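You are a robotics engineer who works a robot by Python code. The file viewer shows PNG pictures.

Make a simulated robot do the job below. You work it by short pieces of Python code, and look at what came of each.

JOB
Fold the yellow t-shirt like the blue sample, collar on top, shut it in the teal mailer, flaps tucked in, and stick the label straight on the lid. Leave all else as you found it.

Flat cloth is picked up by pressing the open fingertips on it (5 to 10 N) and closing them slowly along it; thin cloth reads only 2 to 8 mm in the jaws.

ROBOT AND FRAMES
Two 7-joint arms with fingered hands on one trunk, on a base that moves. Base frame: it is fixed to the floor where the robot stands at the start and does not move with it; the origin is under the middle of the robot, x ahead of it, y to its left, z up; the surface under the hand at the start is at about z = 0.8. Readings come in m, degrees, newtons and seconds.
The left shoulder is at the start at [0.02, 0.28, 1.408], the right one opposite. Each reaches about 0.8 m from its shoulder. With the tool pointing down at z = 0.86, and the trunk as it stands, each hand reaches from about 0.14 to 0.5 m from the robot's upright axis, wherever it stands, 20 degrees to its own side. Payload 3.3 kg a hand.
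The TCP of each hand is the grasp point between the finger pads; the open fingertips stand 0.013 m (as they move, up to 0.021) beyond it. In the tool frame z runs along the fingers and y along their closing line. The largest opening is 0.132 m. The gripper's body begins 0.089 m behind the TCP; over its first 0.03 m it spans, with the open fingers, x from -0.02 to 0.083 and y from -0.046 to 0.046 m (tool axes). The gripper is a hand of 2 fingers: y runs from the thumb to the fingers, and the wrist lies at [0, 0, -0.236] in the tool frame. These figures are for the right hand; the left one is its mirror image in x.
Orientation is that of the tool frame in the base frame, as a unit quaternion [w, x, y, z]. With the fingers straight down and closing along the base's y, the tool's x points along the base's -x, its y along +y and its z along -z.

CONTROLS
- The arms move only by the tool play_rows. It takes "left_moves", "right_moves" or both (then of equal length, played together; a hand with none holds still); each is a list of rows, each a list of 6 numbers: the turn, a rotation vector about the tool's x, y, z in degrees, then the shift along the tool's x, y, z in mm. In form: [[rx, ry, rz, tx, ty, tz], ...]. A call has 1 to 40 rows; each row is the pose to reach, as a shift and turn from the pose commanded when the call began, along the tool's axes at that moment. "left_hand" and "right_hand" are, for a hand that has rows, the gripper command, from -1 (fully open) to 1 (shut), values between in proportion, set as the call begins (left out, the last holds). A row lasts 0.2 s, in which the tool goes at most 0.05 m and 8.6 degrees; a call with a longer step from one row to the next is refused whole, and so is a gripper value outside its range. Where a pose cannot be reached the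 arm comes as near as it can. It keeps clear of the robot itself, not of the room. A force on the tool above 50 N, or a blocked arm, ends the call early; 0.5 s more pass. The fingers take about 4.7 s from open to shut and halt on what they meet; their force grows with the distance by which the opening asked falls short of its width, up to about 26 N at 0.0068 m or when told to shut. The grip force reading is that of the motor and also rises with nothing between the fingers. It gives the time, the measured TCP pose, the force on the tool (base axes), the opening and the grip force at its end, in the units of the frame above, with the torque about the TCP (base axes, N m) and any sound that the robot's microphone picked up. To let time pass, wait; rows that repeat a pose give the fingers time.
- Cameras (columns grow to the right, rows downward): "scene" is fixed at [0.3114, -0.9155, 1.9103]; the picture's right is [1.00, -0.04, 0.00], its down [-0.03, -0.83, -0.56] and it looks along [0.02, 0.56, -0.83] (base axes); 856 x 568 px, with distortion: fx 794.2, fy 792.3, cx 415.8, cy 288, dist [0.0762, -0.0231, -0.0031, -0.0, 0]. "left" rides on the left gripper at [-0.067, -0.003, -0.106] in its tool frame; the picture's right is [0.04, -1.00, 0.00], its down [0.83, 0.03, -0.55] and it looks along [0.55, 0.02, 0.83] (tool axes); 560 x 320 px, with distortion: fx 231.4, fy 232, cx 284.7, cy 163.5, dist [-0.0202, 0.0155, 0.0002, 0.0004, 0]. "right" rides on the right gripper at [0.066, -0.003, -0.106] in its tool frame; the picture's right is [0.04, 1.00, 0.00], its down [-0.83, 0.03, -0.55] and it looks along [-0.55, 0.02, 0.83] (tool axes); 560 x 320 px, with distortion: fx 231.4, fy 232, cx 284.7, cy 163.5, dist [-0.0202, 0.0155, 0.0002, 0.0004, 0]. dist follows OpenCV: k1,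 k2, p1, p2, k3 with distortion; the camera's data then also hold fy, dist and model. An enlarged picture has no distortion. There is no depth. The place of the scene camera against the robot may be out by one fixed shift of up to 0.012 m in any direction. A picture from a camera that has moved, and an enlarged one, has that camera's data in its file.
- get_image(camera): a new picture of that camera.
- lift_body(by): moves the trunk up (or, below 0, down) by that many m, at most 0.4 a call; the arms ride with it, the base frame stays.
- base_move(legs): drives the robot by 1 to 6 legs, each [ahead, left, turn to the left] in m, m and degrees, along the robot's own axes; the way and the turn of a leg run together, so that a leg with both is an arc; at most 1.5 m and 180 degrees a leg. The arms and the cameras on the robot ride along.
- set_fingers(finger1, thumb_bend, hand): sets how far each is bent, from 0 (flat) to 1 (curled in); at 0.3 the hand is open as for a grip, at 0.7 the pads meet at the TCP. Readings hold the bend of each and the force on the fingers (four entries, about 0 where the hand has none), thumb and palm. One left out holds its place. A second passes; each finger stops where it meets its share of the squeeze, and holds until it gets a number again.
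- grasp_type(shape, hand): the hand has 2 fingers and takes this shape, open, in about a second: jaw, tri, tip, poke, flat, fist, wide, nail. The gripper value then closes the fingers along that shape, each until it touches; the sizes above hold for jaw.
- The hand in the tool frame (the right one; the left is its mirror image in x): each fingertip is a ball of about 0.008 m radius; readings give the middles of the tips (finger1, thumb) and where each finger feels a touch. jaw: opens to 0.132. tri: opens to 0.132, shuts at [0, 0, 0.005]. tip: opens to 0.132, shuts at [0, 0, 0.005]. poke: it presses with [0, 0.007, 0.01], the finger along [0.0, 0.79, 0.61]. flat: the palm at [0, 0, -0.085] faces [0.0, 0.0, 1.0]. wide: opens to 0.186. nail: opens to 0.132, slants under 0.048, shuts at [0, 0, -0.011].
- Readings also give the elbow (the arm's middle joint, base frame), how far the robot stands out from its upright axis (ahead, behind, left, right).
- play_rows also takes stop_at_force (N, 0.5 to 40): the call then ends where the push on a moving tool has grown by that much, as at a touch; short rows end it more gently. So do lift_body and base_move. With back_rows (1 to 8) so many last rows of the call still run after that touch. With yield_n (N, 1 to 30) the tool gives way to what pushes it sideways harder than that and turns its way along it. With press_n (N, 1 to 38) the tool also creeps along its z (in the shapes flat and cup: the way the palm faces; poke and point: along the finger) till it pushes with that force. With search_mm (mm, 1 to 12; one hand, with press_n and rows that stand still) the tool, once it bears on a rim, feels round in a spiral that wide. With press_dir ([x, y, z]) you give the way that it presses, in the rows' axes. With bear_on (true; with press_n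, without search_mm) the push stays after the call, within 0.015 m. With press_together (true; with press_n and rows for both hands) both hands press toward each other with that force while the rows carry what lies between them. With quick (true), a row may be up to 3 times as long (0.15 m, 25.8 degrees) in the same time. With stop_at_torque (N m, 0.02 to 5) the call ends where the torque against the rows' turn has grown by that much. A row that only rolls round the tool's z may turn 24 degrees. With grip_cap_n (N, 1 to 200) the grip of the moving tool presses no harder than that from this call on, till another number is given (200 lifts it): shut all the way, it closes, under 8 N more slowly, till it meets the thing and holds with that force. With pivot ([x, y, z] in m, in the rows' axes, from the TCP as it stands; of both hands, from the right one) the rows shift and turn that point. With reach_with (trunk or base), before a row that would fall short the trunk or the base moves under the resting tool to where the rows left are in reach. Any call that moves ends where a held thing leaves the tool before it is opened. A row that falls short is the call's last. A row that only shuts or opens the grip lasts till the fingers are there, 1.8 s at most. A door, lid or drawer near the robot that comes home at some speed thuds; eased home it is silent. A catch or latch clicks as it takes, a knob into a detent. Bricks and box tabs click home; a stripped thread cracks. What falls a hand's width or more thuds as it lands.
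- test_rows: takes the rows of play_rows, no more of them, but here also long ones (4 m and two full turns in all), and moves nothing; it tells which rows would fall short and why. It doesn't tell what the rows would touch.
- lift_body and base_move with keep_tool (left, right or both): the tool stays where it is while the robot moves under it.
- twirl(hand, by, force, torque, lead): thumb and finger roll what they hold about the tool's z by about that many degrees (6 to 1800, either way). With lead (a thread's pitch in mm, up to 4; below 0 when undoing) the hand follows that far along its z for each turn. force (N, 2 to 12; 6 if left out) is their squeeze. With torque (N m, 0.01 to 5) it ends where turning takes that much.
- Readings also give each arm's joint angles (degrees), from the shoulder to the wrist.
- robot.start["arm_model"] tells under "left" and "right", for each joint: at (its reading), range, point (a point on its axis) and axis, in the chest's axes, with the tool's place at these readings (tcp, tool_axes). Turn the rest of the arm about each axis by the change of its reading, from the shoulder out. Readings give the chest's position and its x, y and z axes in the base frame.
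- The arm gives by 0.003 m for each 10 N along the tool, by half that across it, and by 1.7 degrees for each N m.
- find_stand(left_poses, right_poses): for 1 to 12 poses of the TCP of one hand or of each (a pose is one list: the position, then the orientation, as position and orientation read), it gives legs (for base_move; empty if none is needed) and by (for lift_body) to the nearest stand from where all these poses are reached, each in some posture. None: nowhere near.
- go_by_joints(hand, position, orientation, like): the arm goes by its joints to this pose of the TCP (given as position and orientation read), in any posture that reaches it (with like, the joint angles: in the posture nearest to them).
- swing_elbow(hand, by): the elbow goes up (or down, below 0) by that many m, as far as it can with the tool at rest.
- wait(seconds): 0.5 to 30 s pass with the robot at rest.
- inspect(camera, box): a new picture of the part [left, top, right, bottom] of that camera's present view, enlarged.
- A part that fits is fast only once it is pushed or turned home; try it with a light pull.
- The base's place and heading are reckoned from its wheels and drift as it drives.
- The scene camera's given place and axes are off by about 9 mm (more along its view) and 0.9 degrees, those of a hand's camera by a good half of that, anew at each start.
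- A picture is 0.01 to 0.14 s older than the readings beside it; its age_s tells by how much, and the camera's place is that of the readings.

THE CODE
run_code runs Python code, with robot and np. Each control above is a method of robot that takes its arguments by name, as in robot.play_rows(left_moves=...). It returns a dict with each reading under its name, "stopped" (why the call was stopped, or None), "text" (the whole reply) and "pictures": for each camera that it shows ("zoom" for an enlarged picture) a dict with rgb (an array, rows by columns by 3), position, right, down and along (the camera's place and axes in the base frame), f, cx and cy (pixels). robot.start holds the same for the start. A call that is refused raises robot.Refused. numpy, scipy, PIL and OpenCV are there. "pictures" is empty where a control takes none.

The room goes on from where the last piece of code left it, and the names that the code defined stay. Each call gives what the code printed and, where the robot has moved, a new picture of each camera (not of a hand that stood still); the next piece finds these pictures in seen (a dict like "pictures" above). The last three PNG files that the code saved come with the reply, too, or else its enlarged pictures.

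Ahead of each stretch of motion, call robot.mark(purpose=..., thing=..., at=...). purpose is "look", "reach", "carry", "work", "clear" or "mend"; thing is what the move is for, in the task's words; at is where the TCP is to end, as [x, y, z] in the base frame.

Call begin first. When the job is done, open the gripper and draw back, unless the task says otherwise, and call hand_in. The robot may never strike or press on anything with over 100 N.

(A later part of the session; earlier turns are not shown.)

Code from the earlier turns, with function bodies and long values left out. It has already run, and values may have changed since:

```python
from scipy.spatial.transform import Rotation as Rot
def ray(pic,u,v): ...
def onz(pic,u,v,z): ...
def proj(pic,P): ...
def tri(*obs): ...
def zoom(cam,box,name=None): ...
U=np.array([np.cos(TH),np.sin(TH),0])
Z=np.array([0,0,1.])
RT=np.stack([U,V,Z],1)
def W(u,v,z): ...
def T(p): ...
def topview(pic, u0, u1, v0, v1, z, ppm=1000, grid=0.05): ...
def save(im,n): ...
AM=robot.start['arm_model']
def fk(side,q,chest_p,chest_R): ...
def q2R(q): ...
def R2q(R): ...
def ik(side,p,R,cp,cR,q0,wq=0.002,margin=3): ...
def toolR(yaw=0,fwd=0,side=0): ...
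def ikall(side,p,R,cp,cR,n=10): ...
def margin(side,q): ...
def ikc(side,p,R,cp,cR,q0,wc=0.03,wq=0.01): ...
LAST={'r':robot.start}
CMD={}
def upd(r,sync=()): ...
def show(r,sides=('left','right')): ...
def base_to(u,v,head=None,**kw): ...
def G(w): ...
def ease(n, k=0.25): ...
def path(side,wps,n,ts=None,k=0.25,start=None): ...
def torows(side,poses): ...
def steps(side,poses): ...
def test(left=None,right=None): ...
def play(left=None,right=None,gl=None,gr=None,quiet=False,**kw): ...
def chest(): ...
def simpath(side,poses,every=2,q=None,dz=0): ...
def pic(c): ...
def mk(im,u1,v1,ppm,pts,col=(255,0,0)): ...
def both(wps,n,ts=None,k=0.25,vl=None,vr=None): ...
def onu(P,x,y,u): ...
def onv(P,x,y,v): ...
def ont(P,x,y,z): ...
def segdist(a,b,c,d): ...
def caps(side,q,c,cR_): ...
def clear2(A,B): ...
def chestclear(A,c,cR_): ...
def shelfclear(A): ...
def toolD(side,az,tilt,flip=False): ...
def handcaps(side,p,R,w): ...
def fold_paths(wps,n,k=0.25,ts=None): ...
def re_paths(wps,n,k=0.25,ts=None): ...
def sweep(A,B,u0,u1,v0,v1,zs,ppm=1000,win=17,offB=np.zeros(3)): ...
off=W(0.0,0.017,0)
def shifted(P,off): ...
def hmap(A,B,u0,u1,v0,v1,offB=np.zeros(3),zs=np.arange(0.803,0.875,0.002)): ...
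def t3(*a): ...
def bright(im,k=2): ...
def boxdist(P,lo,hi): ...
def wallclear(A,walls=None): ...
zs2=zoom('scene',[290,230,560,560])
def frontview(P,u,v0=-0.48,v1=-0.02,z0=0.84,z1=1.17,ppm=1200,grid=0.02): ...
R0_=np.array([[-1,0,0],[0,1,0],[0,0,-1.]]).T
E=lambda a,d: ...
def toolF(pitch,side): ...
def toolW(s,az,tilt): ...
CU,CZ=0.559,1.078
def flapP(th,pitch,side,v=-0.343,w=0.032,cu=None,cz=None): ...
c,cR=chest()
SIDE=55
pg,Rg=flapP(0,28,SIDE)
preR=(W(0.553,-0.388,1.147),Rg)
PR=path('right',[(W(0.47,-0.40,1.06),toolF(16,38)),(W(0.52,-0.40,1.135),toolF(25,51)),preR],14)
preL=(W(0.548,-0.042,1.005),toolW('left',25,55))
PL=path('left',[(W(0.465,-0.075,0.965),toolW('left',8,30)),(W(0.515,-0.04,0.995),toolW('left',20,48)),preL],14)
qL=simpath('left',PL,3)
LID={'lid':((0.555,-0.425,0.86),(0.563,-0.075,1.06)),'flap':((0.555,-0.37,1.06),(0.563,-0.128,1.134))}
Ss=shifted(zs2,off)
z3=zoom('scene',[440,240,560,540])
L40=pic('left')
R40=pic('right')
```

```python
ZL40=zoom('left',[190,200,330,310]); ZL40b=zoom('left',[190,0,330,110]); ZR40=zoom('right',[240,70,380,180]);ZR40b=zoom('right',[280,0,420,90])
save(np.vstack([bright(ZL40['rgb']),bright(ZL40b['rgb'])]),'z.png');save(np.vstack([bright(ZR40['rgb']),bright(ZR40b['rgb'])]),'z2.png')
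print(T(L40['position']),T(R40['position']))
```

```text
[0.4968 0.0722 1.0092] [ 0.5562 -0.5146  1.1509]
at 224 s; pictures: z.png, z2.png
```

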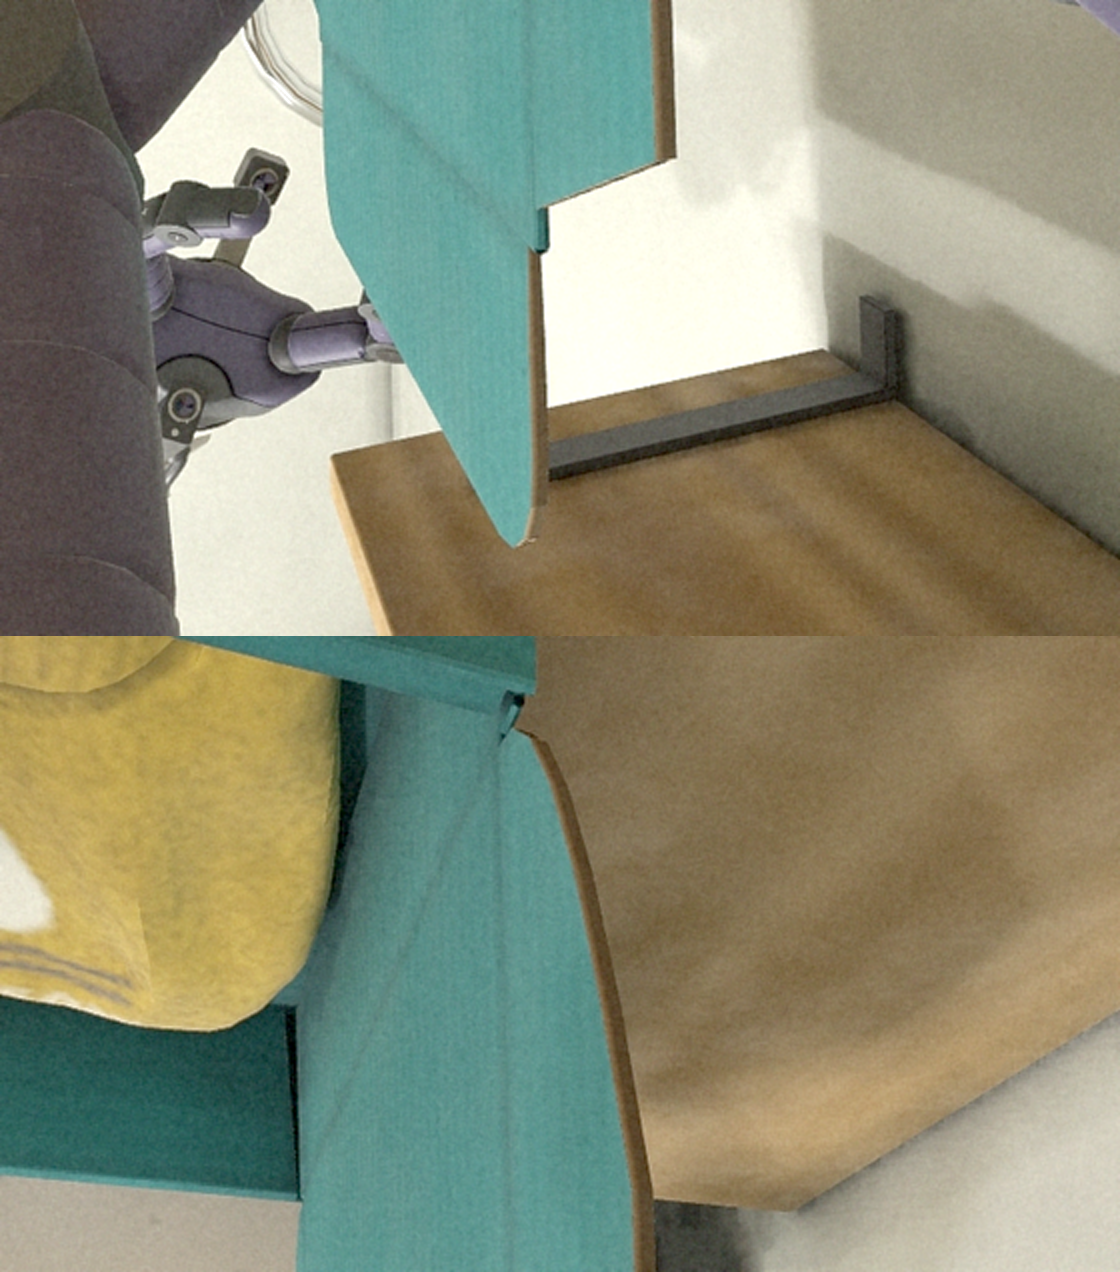

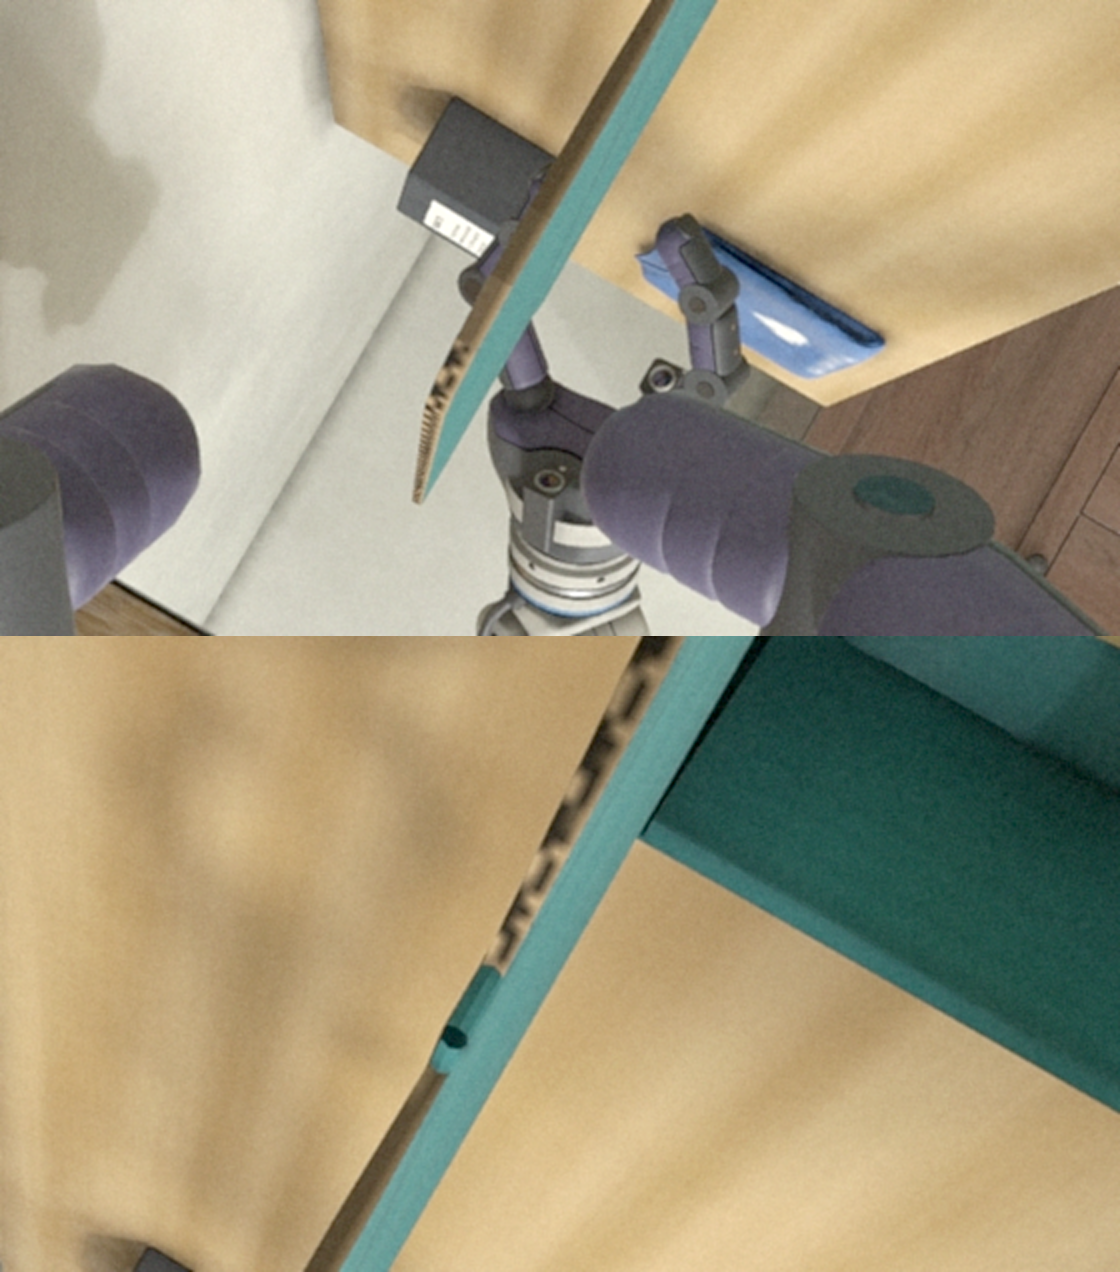

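```python
for v in(-0.366,-0.372):
    print('crease R end',onv(ZR40b,452/2,404/2,v),'flap top R',onv(ZR40,437/2,392/2,v+0.012),'flap side top',onv(ZR40,468/2,335/2,v))
print('flap top L from R',onv(ZR40,418/2,500/2,-0.14))
for v in(-0.124,-0.13):
    print('crease L end',onv(ZL40,542/2,247/2,v),'flap top L',onv(ZL40,520/2,546/2,v-0.012),'wing root low',onv(ZL40b,508/2,(738-636)/2,v),'crease mid',onv(ZL40b,508/2,(1200-636)/2,v))
for v in(-0.072,-0.078): print('wing corner',onv(ZL40,666/2,158/2,v),'wing edge',onv(ZL40b,642/2,(1200-636)/2,v))
print('flap top L tri',[T(x) if i==0 else x for i,x in enumerate(tri((ZL40,520/2,546/2),(ZR40,418/2,500/2)))])
print('flap top R from L',onv(ZL40,336/2,238/2,-0.356),'crease R from L',onv(ZL40,322/2,42/2,-0.37))
print('crease R tri',[T(x) if i==0 else x for i,x in enumerate(tri((ZL40,322/2,42/2),(ZR40b,452/2,404/2)))])
print('wall corner back-left',ont(ZL40b,535/2,(693-636)/2,0.866))
```

```text
crease R end [ 0.5609 -0.366   1.0698] flap top R [ 0.5614 -0.354   1.1291] flap side top [ 0.5611 -0.366   1.1234]
crease R end [ 0.5607 -0.372   1.0731] flap top R [ 0.5612 -0.36    1.1299] flap side top [ 0.5609 -0.372   1.1245]
flap top L from R [ 0.558  -0.14    1.1291]
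crease L end [ 0.5545 -0.124   1.0737] flap top L [ 0.5531 -0.136   1.124 ] wing root low [ 0.5547 -0.124   0.8745] crease mid [ 0.5527 -0.124   0.9465]
crease L end [ 0.5563 -0.13    1.0757] flap top L [ 0.5547 -0.142   1.1273] wing root low [ 0.5565 -0.13    0.8704] crease mid [ 0.5544 -0.13    0.9446]
wing corner [ 0.5543 -0.072   1.0487] wing edge [ 0.554  -0.072   0.9616]
wing corner [ 0.5567 -0.078   1.0504] wing edge [ 0.5564 -0.078   0.9596]
flap top L tri [array([ 0.5571, -0.1478,  1.13  ]), [0.001, 0.001]]
flap top R from L [ 0.5567 -0.356   1.1369] crease R from L [ 0.5558 -0.37    1.0781]
crease R tri [array([ 0.5592, -0.3881,  1.0813]), [0.0011, 0.0011]]
wall corner back-left [ 0.5594 -0.1244  0.866 ]
at 224 s; pictures: none, as the robot has not moved
```

```python
CU,CZ=0.5605,1.074
pg,Rg=flapP(6,28,SIDE,v=-0.345,w=0.033)
pg=flapP(0,28,SIDE,v=-0.345,w=0.033)[0]-0.001*U-0.001*Z
robot.mark(purpose='reach',thing='tuck flap of the teal mailer',at=[float(x) for x in pg])
r=play(None,path('right',[(pg,Rg)],5),gr=G(0.024))
r=play(None,[CMD['right']]*2,gr=1,grip_cap_n=8)
print(r['right_finger forces'],r['right_fingertips'],r['right_ft_torque'])
print(r['text'][:600])
L41=pic('left');R41=pic('right')
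ZL41=zoom('left',[160,190,330,310]);ZR41=zoom('right',[200,70,380,190])
save(np.vstack([bright(ZL41['rgb']),bright(ZR41['rgb'])]),'z.png')
```

```text
t 225.4 stopped None
  right uvz [ 0.5606 -0.3501  1.1066] z [ 0.27  0.82 -0.5 ] y [-0.89  0.   -0.46] F [-0.4  0.2  0.6] w 0.025 g 0.1 q [89, 46, -90, 95, -32, 19, -46] elb [ 0.3  -0.72  1.27]
  base [-0.0286, -0.2553, -21.1] chest [ 0.067 -0.248  1.278]
t 227.2 stopped None
  right uvz [ 0.5609 -0.35    1.1059] z [ 0.27  0.82 -0.51] y [-0.89  0.   -0.46] F [-0.6  0.3  0.7] w 0.0051 g 7.7 q [89, 46, -90, 94, -32, 19, -46] elb [ 0.3  -0.72  1.27]
  base [-0.0286, -0.2553, -21.1] chest [ 0.067 -0.248  1.278]
[5.9, 0.0, 0.1, 0.0, 5.9, 0.0] [[-0.0003, 0.0095, 0.0047], [0.0002, -0.0081, 0.0044]] [-0.01, 0.09, -0.08]
t: 227.2
left_position: [0.4988, -0.2295, 1.0042]
left_orientation: [0.316, 0.652, -0.6, 0.34]
left_force: [0.2, 0.0, 0.0]
left_mean force: [0.01, 0.01, -0.06]
left_ft_torque: [0.01, 0.01, -0.02]
left_width: 0.0351
left_grasp_force: 0.2
left_shape: jaw
left_bend: [0.59, 0.59]
left_finger forces: [0.0, 0.0, 0.0, 0.0, 0.1, 0.0]
left_fingertips: [[0.0001, 0.0243, 0.005], [0.0001, -0.0264, 0.0045]]
left_joint angles: [72.9, 59.6, -86.4, 95.5, -30.5, 17.7, -26.0]
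left_elbow: [0.328, 0.162, 1.229]
right_position: [0.4034, -0.5238, 1.1059]
right_orientation: [0.49, -0.581, 0.645, 0.083]
right_force:
at 227 s; pictures: scene, right, z.png
```

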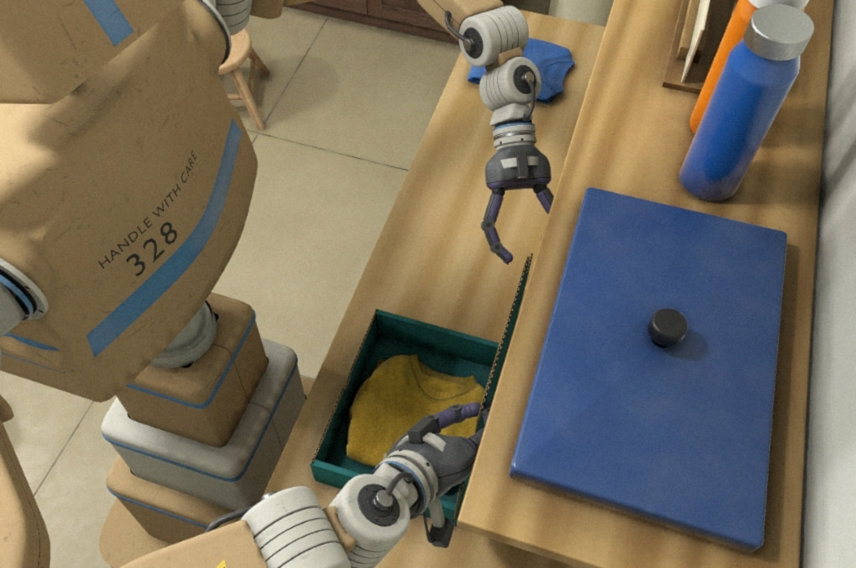

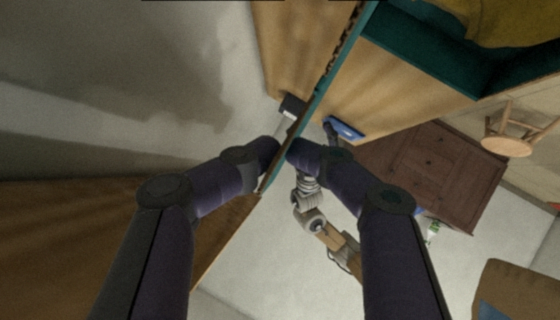

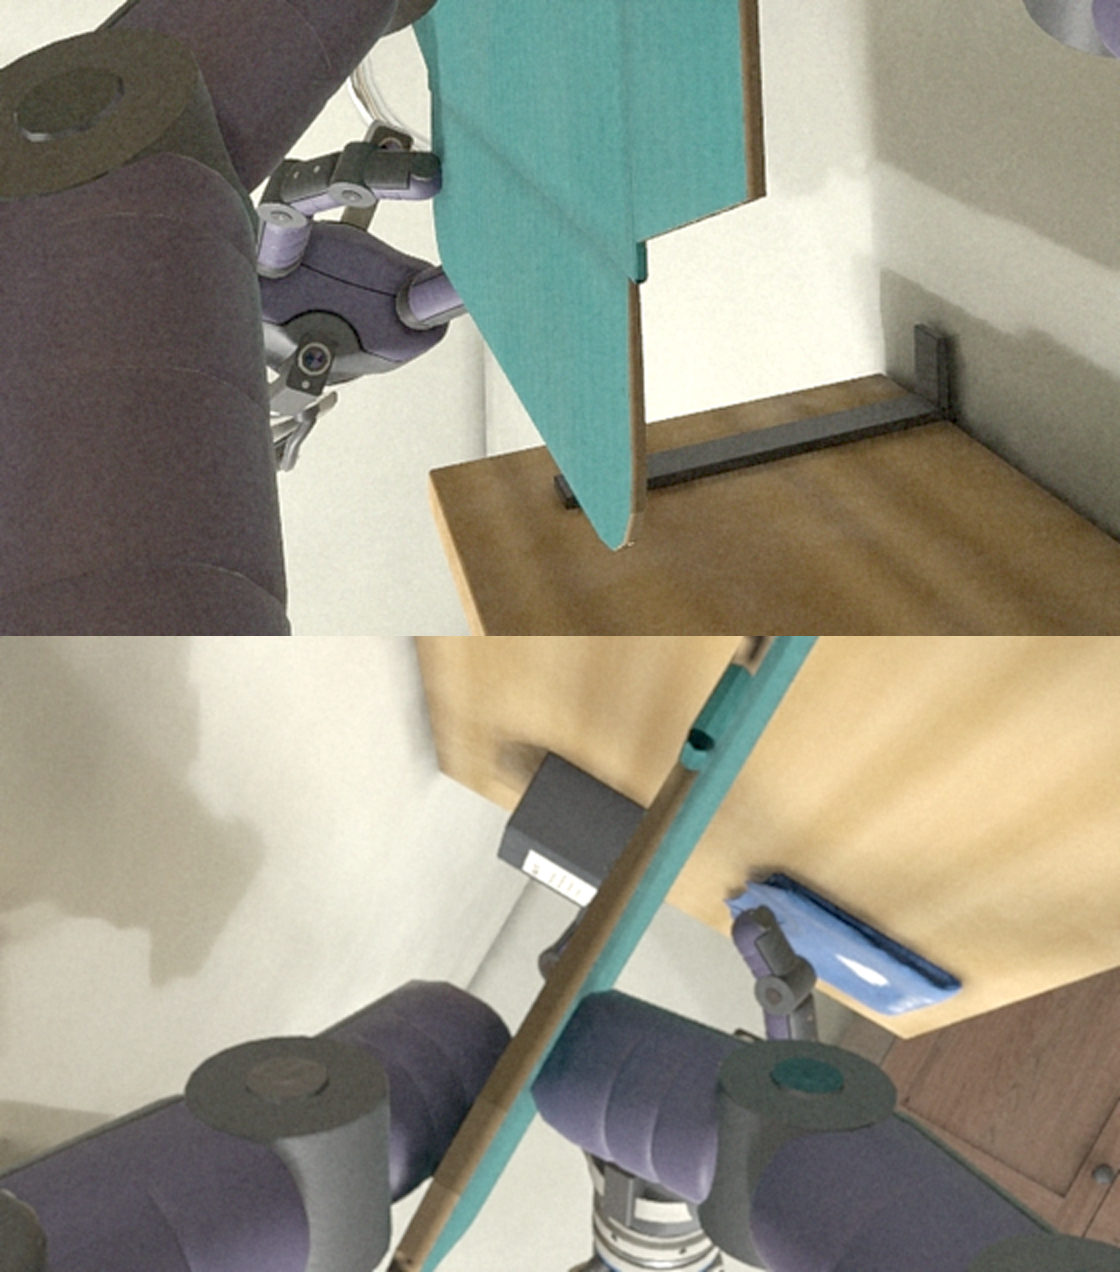

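```python
print(onv(ZR41,700/2,104/2,-0.369),onv(ZR41,700/2,104/2,-0.372))
upd(LAST['r'],('right',))
p0,R0=CMD['right'];P0=T(p0+0.0045*R0[:,2]);print(P0)
CU,CZ=P0[0],1.0735;wf=P0[2]-CZ;print(wf)
def flapQ(th,pitch):
    R=RT@E('y',-(pitch-28))@RT.T@R0f;t=np.radians(th)
    return W(CU-wf*np.sin(t),P0[1],CZ+wf*np.cos(t))-0.0045*R[:,2],R
R0f=R0
s=ease(9);PR=[flapQ(55*x,28+48*x) for x in s]
robot.mark(purpose='work',thing='tuck flap of the teal mailer',at=[float(x) for x in PR[-1][0]])
r=play(None,PR,grip_cap_n=12)
print(r['right_finger forces'],r['right_fingertips'],T(r['right_ft_torque']))
ZL42=zoom('left',[130,190,330,310]);ZR42=zoom('right',[170,50,410,200])
save(np.vstack([bright(ZL42['rgb']),bright(ZR42['rgb'])]),'z.png')
```

```text
[ 0.564  -0.369   1.0721] [ 0.5639 -0.372   1.0733]
[ 0.5621 -0.3463  1.1036]
0.03012162356644943
t 229.4 stopped None
  right uvz [ 0.534  -0.3495  1.0954] z [ 0.55  0.82 -0.14] y [-0.25  0.   -0.97] F [-1.6  1.2  7.1] w 0.0035 g 12.0 q [68, 56, -95, 114, 9, -2, -99] elb [ 0.25 -0.76  1.2 ]
  base [-0.0286, -0.2552, -21.1] chest [ 0.066 -0.248  1.277]
[12.7, 0.0, 0.1, 0.1, 15.5, 0.1] [[0.0, 0.0086, 0.0038], [-0.0002, -0.0113, 0.0055]] [0.0428 0.3148 0.1   ]
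at 229 s; pictures: scene, right, z.png
```

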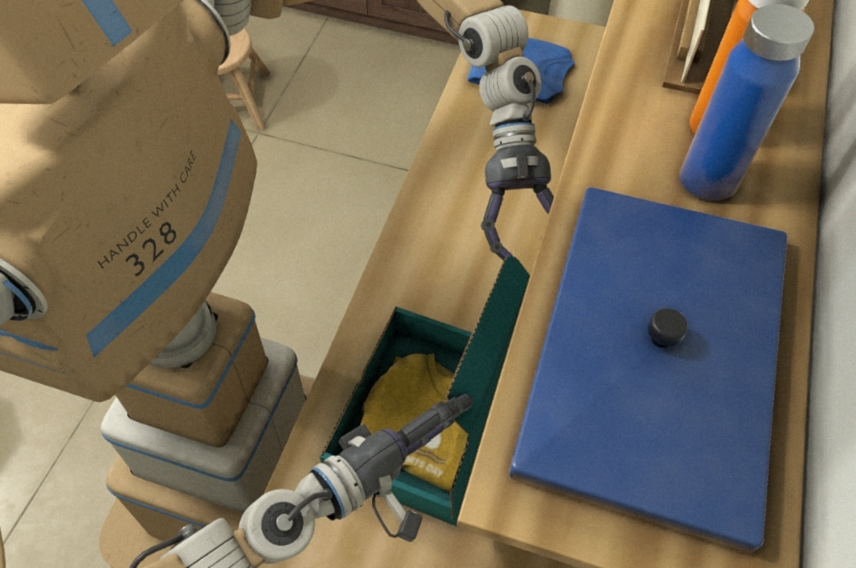

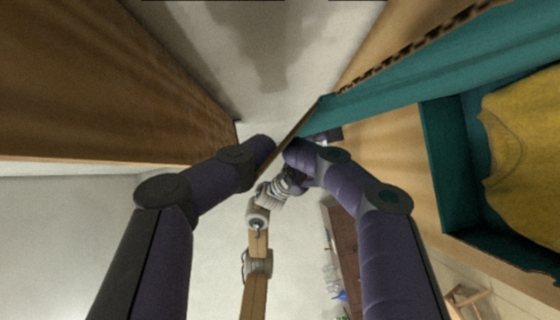

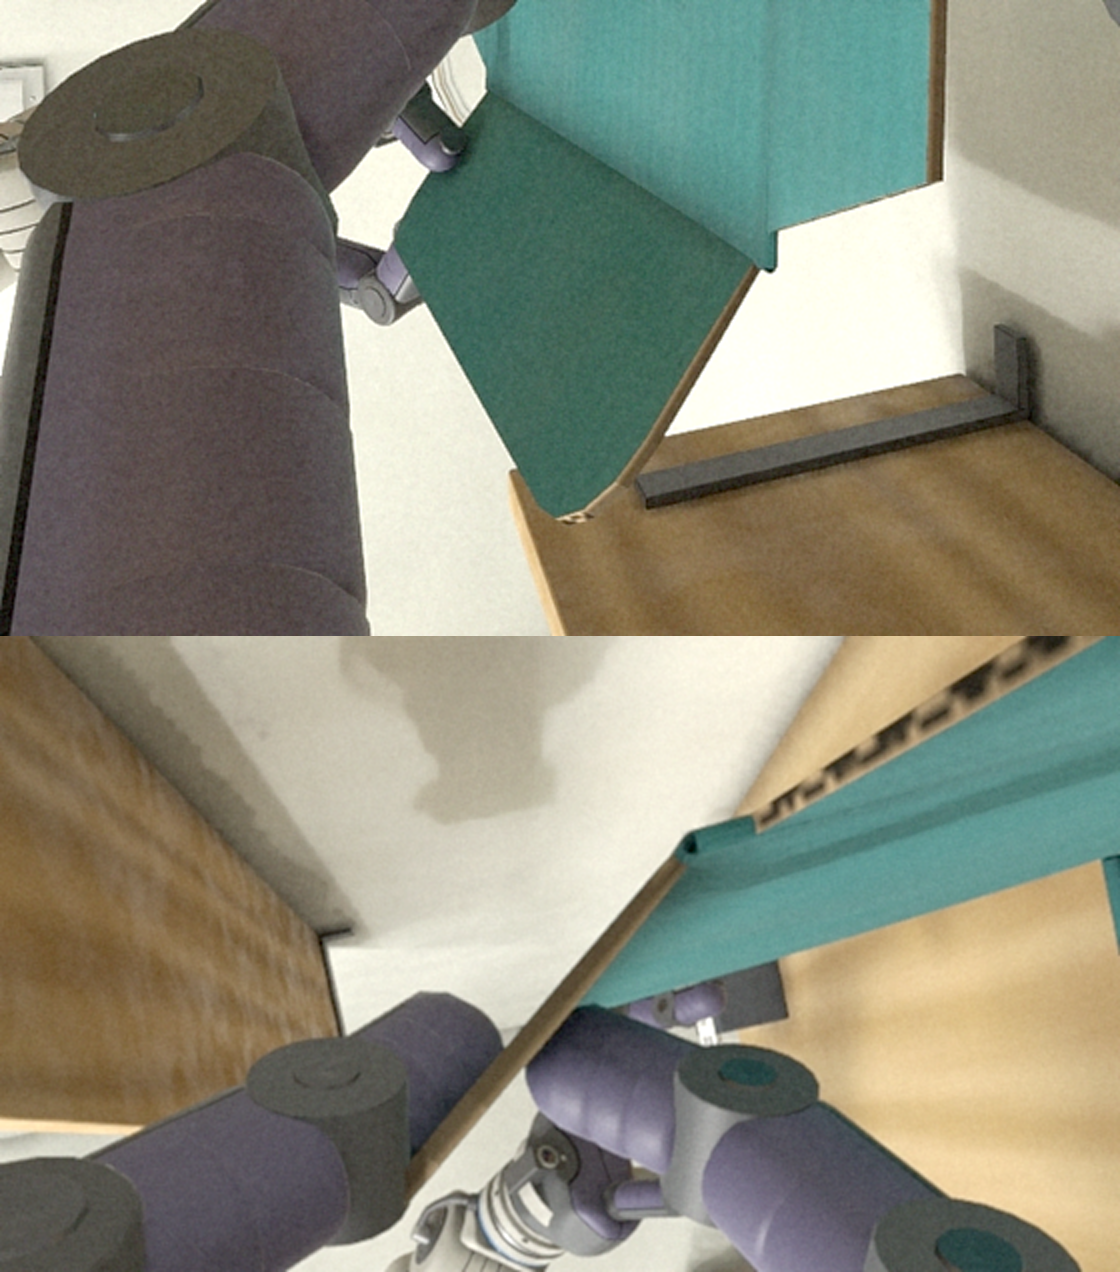

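```python
zs3=zoom('scene',[290,230,560,560]); save(bright(zs3['rgb'],1),'zs.png')
L42=pic('left');R42=pic('right')
save(np.vstack([bright(L42['rgb']),bright(R42['rgb'])]),'hands.png')
```

```text
at 229 s; pictures: zs.png, hands.png
```

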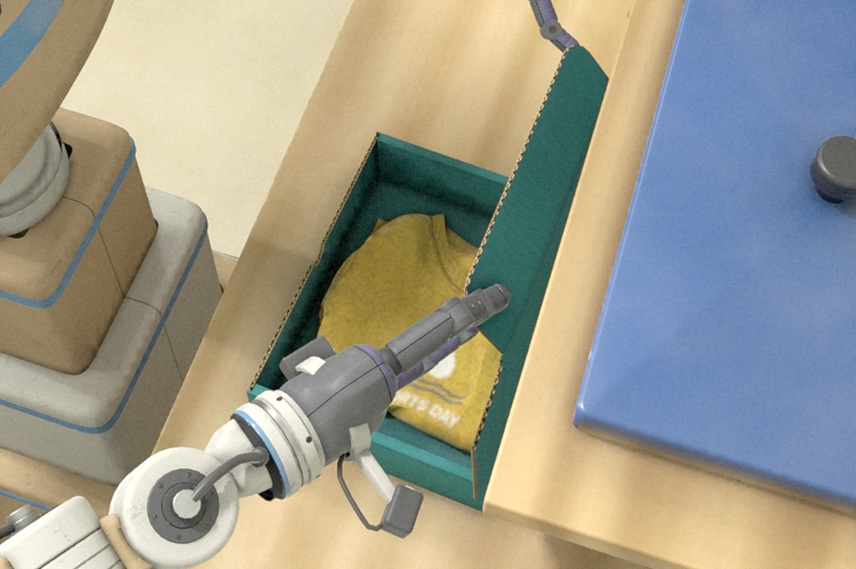

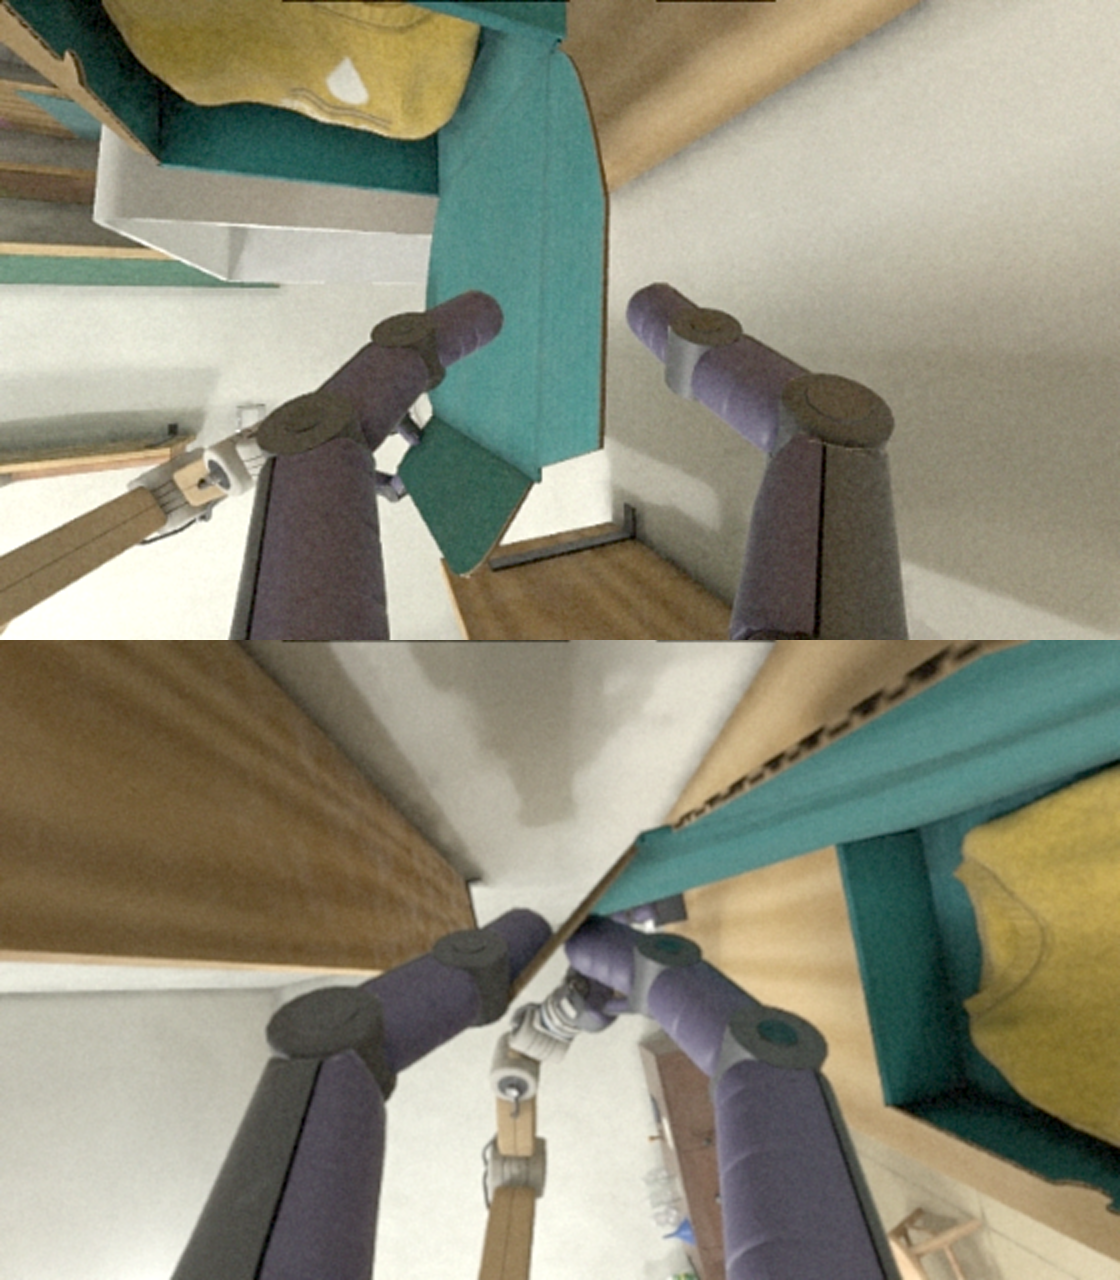

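```python
Ss3=shifted(zs3,off);Ss2=shifted(zs2,off)
def TT(*a):
    p,e=tri(*a);return T(p).round(4),e
print('FL',TT((Ss3,378,133),(R42,887/2,(1105-640)/2)),ont(Ss3,378,133,0.866),'was',ont(Ss2,343,137,0.866))
print('FR',TT((Ss3,249,391),(L42,160/2,164/2)),ont(Ss3,249,391,0.866),'was',ont(Ss2,231,402,0.866))
print('BL from L',ont(L42,565/2,43/2,0.866),'from R',ont(R42,836/2,(846-640)/2,0.866))
print('BR from L',ont(L42,438/2,194/2,0.866),'was',ont(L40,428/2,192/2,0.866),'FR from L',ont(L42,160/2,164/2,0.866),'was',ont(L40,152/2,168/2,0.866))
print('crease R',onv(ZR42,688/2,(845-636)/2,-0.372),'flap side R',onv(ZR42,412/2,(1188-636)/2,-0.372))
print('crease L',onv(ZL42,765/2,265/2,-0.129),'flap side L',onv(ZL42,622/2,482/2,-0.129))
print('wing R edge',onv(ZR42,1050/2,(645-636)/2,-0.42))
```

```text
FL (array([ 0.369 , -0.0991,  0.8591]), [0.0022, 0.0022]) [ 0.3725 -0.1023  0.866 ] was [ 0.3438 -0.1162  0.866 ]
FR (array([ 0.3551, -0.3694,  0.8695]), [0.0003, 0.0003]) [ 0.354  -0.3681  0.866 ] was [ 0.3438 -0.3813  0.866 ]
BL from L [ 0.5885 -0.1303  0.866 ] from R [ 0.581  -0.1217  0.866 ]
BR from L [ 0.5643 -0.3912  0.866 ] was [ 0.5545 -0.3883  0.866 ] FR from L [ 0.3519 -0.3804  0.866 ] was [ 0.3431 -0.3931  0.866 ]
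crease R [ 0.556 -0.372  1.075] flap side R [ 0.5271 -0.372   1.1113]
crease L [ 0.5672 -0.129   1.0746] flap side L [ 0.5414 -0.129   1.1061]
wing R edge [ 0.5507 -0.42    1.0638]
at 229 s; pictures: none, as the robot has not moved
```

```python
upd(LAST['r'],('right',))
p0,R0=CMD['right'];P1=T(p0+0.0045*R0[:,2]);print(P1)
CU,CZ=0.5575,1.0745;wf=np.hypot(P1[0]-CU,P1[2]-CZ);th1=np.degrees(np.arctan2(CU-P1[0],P1[2]-CZ));print(wf,th1)
R0f=R0
def flapQ(th,pitch):
    R=RT@E('y',-(pitch-76))@RT.T@R0f;t=np.radians(th)
    return W(CU-wf*np.sin(t),P1[1],CZ+wf*np.cos(t))-0.0045*R[:,2],R
PR=[flapQ(th1+(98-th1)*x,76+26*x) for x in ease(7)]
test(None,PR)
robot.mark(purpose='work',thing='tuck flap of the teal mailer',at=[float(x) for x in PR[-1][0]])
r=play(None,PR,grip_cap_n=10)
print(r['right_finger forces'],r['right_fingertips'],T(r['right_ft_torque']))
ZL43=zoom('left',[130,170,330,290]);ZR43=zoom('right',[170,50,410,200])
save(np.vstack([bright(ZL43['rgb']),bright(ZR43['rgb'])]),'z.png')
```

```text
[ 0.5365 -0.3458  1.0948]
0.029164147962487307 46.00395832868211
R steps (np.float64(0.0048), np.float64(4.5))
every row is in reach
right fingertips at the last pose, as now bent (base frame): [[0.376, -0.511, 1.059], [0.373, -0.509, 1.077]]
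t 231.2 stopped None
  right uvz [ 0.5266 -0.3492  1.0708] z [0.56 0.82 0.12] y [ 0.2   0.01 -0.98] F [-1.3  1.2  8.3] w 0.0031 g 9.5 q [54, 49, -99, 102, 34, 12, -129] elb [ 0.25 -0.73  1.15]
  base [-0.0286, -0.2553, -21.1] chest [ 0.065 -0.248  1.278]
[2.3, 0.1, 0.0, 0.0, 10.2, 0.0] [[0.0002, 0.0052, 0.0032], [-0.0002, -0.0113, 0.0055]] [0.0412 0.09   0.03  ]
at 231 s; pictures: scene, right, z.png
```

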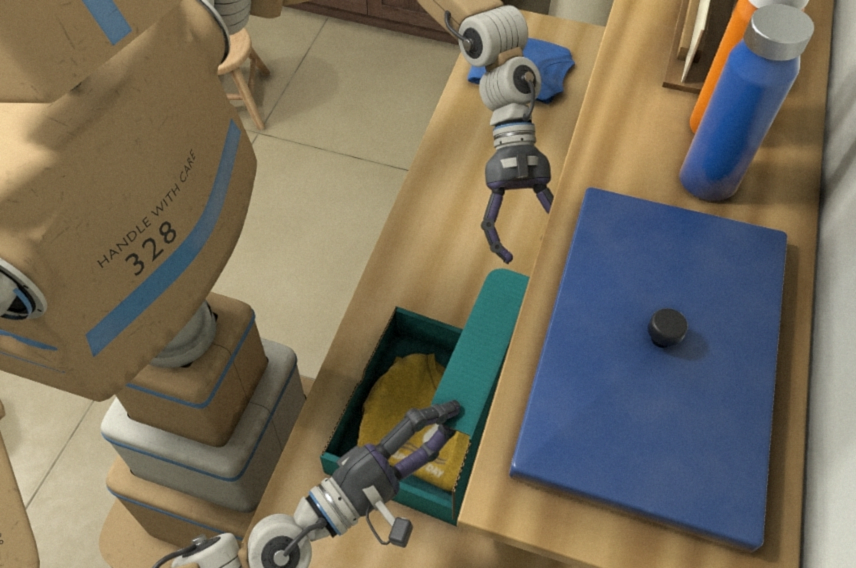

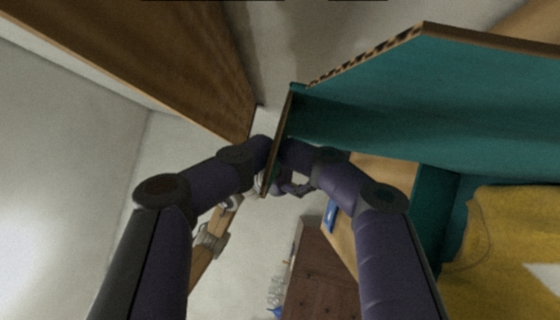

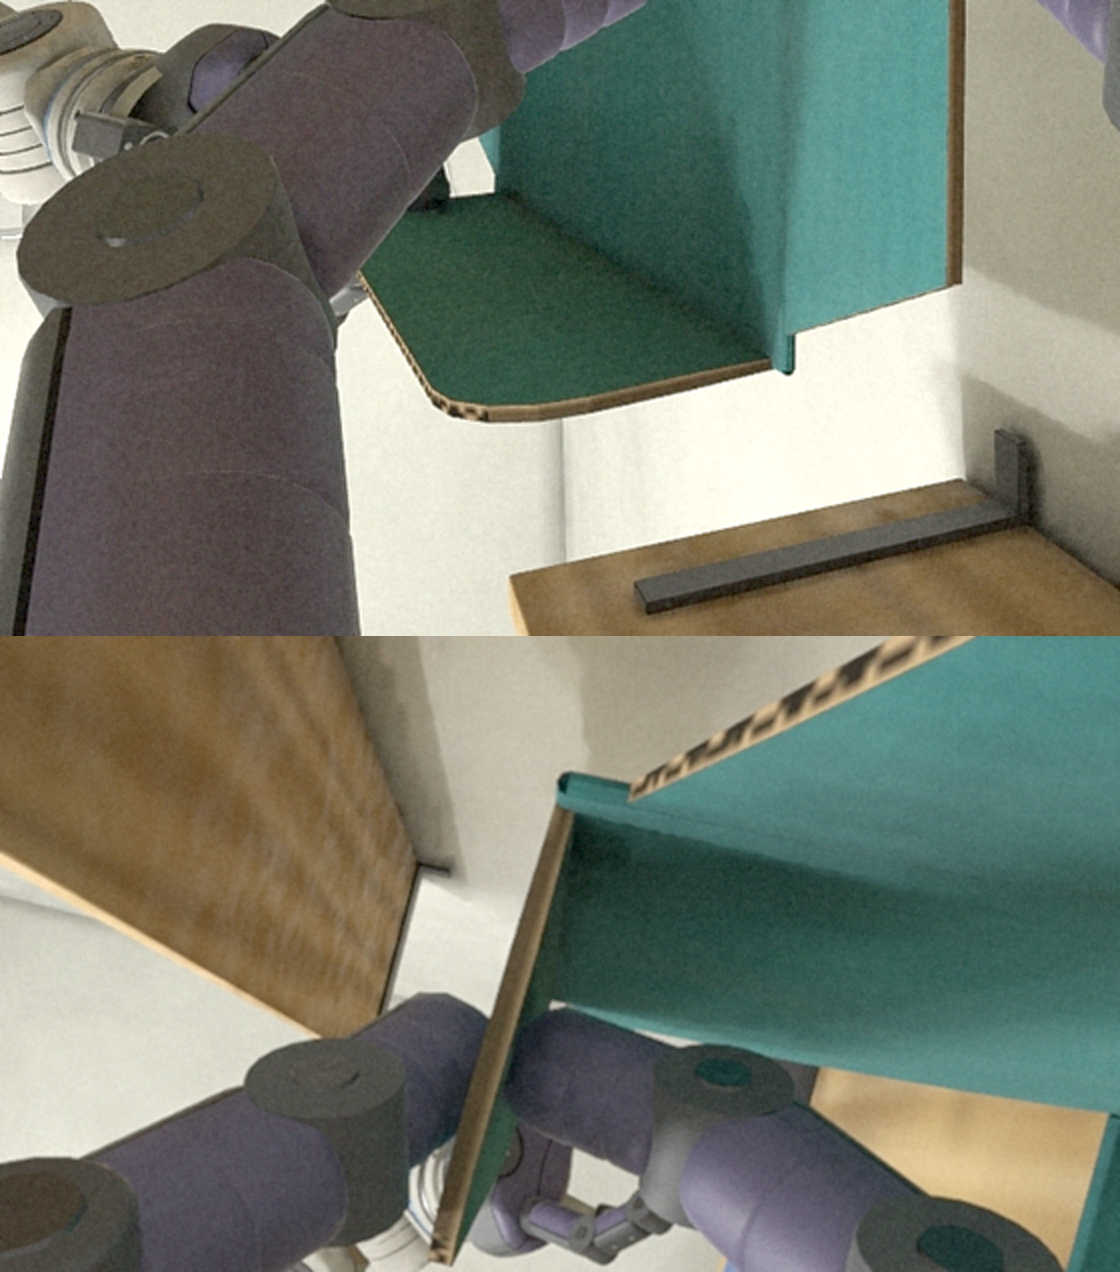

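```python
a=onv(ZR43,568/2,(795-636)/2,-0.372);b=onv(ZR43,443/2,(1235-636)/2,-0.370);w_=onv(ZR43,632/2,(795-636)/2,-0.373)
print(a,b,np.degrees(np.arctan2(a[0]-b[0],b[2]-a[2])))
a2=onv(ZL43,783/2,362/2,-0.129);b2=onv(ZL43,490/2,413/2,-0.129);print(a2,b2,np.degrees(np.arctan2(a2[0]-b2[0],b2[2]-a2[2])))
upd(LAST['r'],('right',));p0,R0=CMD['right']
mid=np.mean(LAST['r']['right_fingertips'],0);print(T(p0+R0@mid),[T(p0+R0@np.array(t)) for t in LAST['r']['right_fingertips']])
```

```text
[ 0.5572 -0.372   1.0755] [ 0.509  -0.37    1.0773] 87.87414078655048
[ 0.5706 -0.129   1.0737] [ 0.5212 -0.129   1.0743] 89.2754801939462
[ 0.5284 -0.3457  1.0743] [array([ 0.5296, -0.3467,  1.0661]), array([ 0.5272, -0.3447,  1.0825])]
at 231 s; pictures: none, as the robot has not moved
```

```python
CU,CZ=0.5586,1.075;P1=T(p0+R0@mid);wf=np.hypot(P1[0]-CU,P1[2]-CZ);th1=np.degrees(np.arctan2(CU-P1[0],P1[2]-CZ));print(wf,th1)
R0f=R0
def flapQ(th,pitch):
    R=RT@E('y',-(pitch-102))@RT.T@R0f;t=np.radians(th)
    return W(CU-wf*np.sin(t),P1[1],CZ+wf*np.cos(t))-R@mid,R
PR=[flapQ(th1+(143-th1)*x,102+8*x) for x in ease(7)]
robot.mark(purpose='work',thing='tuck flap of the teal mailer',at=[float(x) for x in PR[-1][0]])
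r=play(None,PR,grip_cap_n=16)
print(r['right_finger forces'],r['right_fingertips'],T(r['right_ft_torque']))
ZL44=zoom('left',[130,150,330,270]);ZR44=zoom('right',[170,50,410,200])
save(np.vstack([bright(ZL44['rgb']),bright(ZR44['rgb'])]),'z.png')
```

```text
0.030226380385544857 91.30074700450153
t 233.1 stopped None
  right uvz [ 0.5397 -0.3497  1.0498] z [0.54 0.82 0.2 ] y [ 0.35  0.01 -0.94] F [-1.9  0.6 13.2] w 0.0012 g 15.7 q [50, 43, -98, 89, 41, 22, -132] elb [ 0.25 -0.71  1.12]
  base [-0.0286, -0.2553, -21.1] chest [ 0.065 -0.247  1.278]
[10.1, 0.1, 0.0, 0.0, 20.4, 0.1] [[0.0, 0.0047, 0.0034], [0.0002, -0.0093, 0.0042]] [ 0.0292 -0.0211 -0.02  ]
at 233 s; pictures: scene, right, z.png
```

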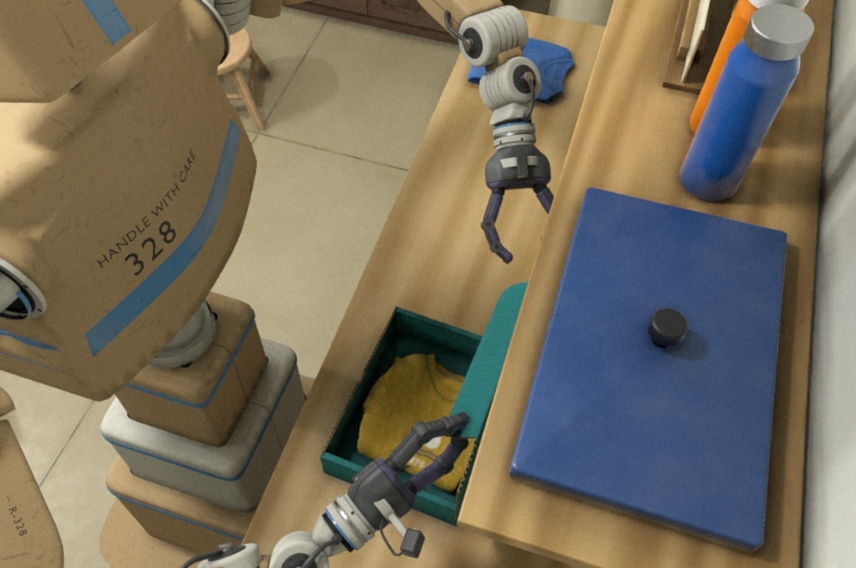

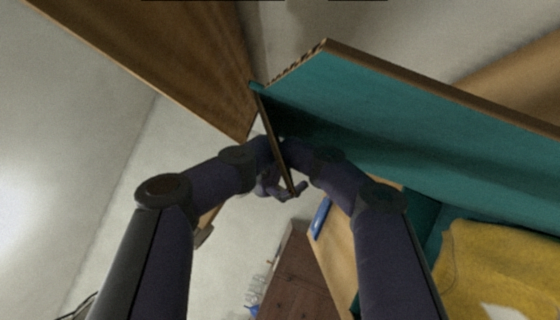

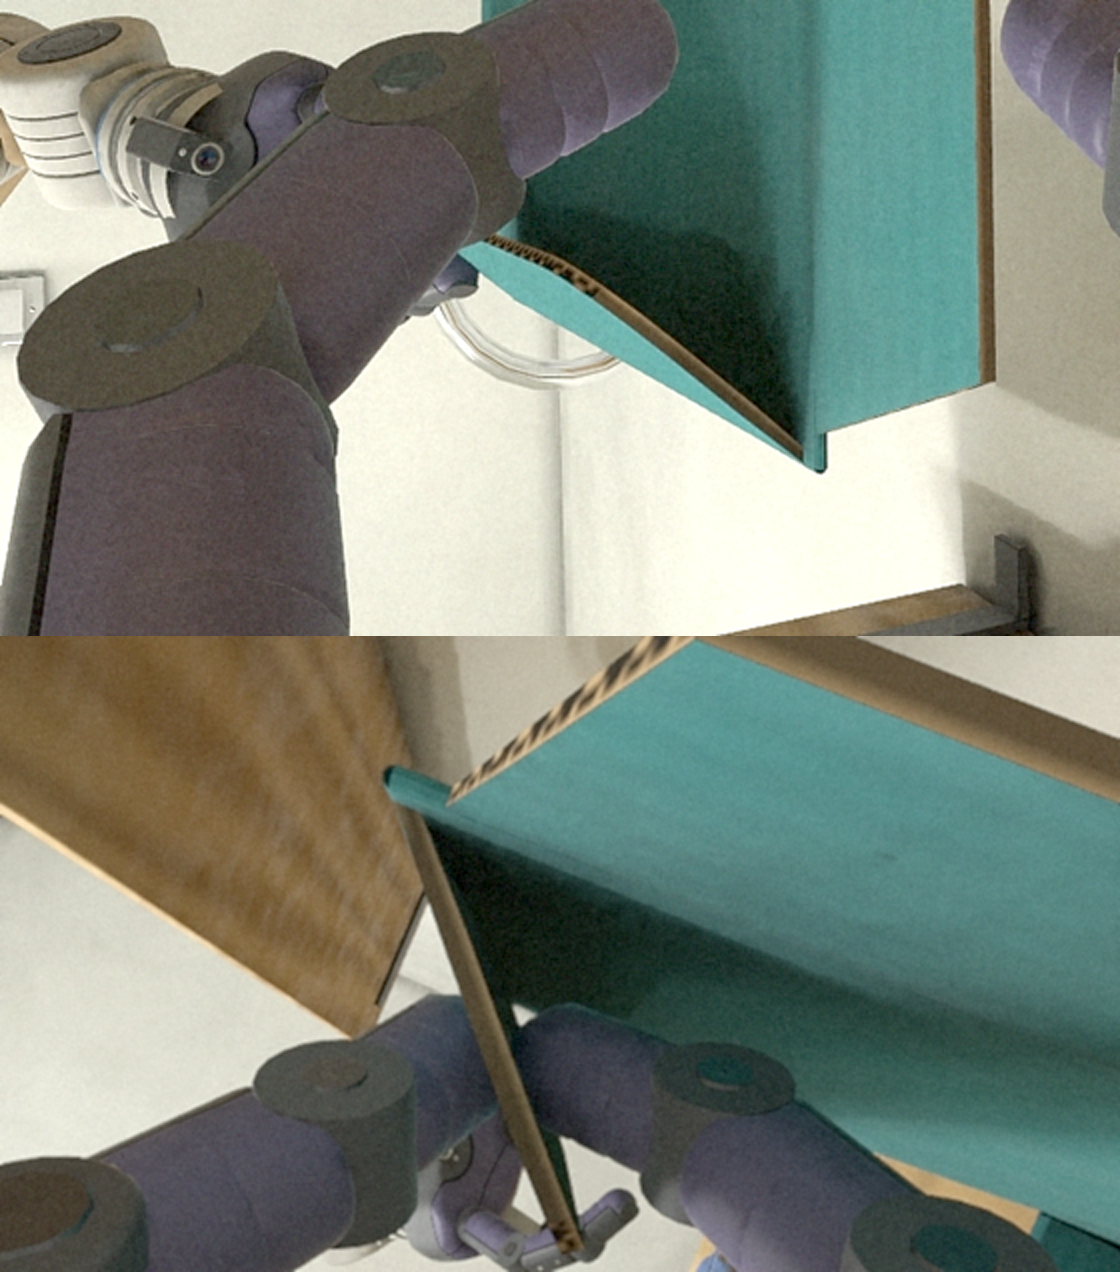

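```python
a=onv(ZR44,400/2,(795-636)/2,-0.372);b=onv(ZR44,560/2,(1228-636)/2,-0.370)
print(a,b,np.degrees(np.arctan2(a[0]-b[0],b[2]-a[2])))
a2=onv(ZL44,812/2,460/2,-0.129);b2=onv(ZL44,597/2,290/2,-0.129);print(a2,b2,np.degrees(np.arctan2(a2[0]-b2[0],b2[2]-a2[2])))
```

```text
[ 0.563  -0.372   1.0753] [ 0.527  -0.37    1.0423] 132.45486322830342
[ 0.5758 -0.129   1.0732] [ 0.5387 -0.129   1.0399] 131.89037841761203
at 233 s; pictures: none, as the robot has not moved
```

```python
PR=[flapQ(143+(109-143)*x,110-5*x) for x in ease(5)]
PR+= [PR[-1]]*2
robot.mark(purpose='work',thing='tuck flap of the teal mailer',at=[float(x) for x in PR[-1][0]])
r=play(None,PR,grip_cap_n=9)
print(r['right_finger forces'],r['right_fingertips'],T(r['right_ft_torque']),T(r['right_mean force']))
ZL45=zoom('left',[130,150,330,270]);ZR45=zoom('right',[170,50,410,200])
save(np.vstack([bright(ZL45['rgb']),bright(ZR45['rgb'])]),'z.png')
```

```text
t 234.9 stopped None
  right uvz [ 0.5287 -0.3501  1.0595] z [0.55 0.82 0.15] y [ 0.26  0.   -0.97] F [-1.4  0.8  5.2] w 0.0023 g 9.0 q [52, 47, -99, 98, 36, 16, -131] elb [ 0.25 -0.73  1.14]
  base [-0.0286, -0.2553, -21.1] chest [ 0.066 -0.248  1.278]
[4.6, 0.0, 0.0, 0.0, 9.1, 0.1] [[0.0001, 0.0066, 0.0044], [-0.0008, -0.0081, 0.0043]] [ 0.0224  0.0831 -0.01  ] [-0.9977  0.8448  4.99  ]
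at 235 s; pictures: scene, right, z.png
```

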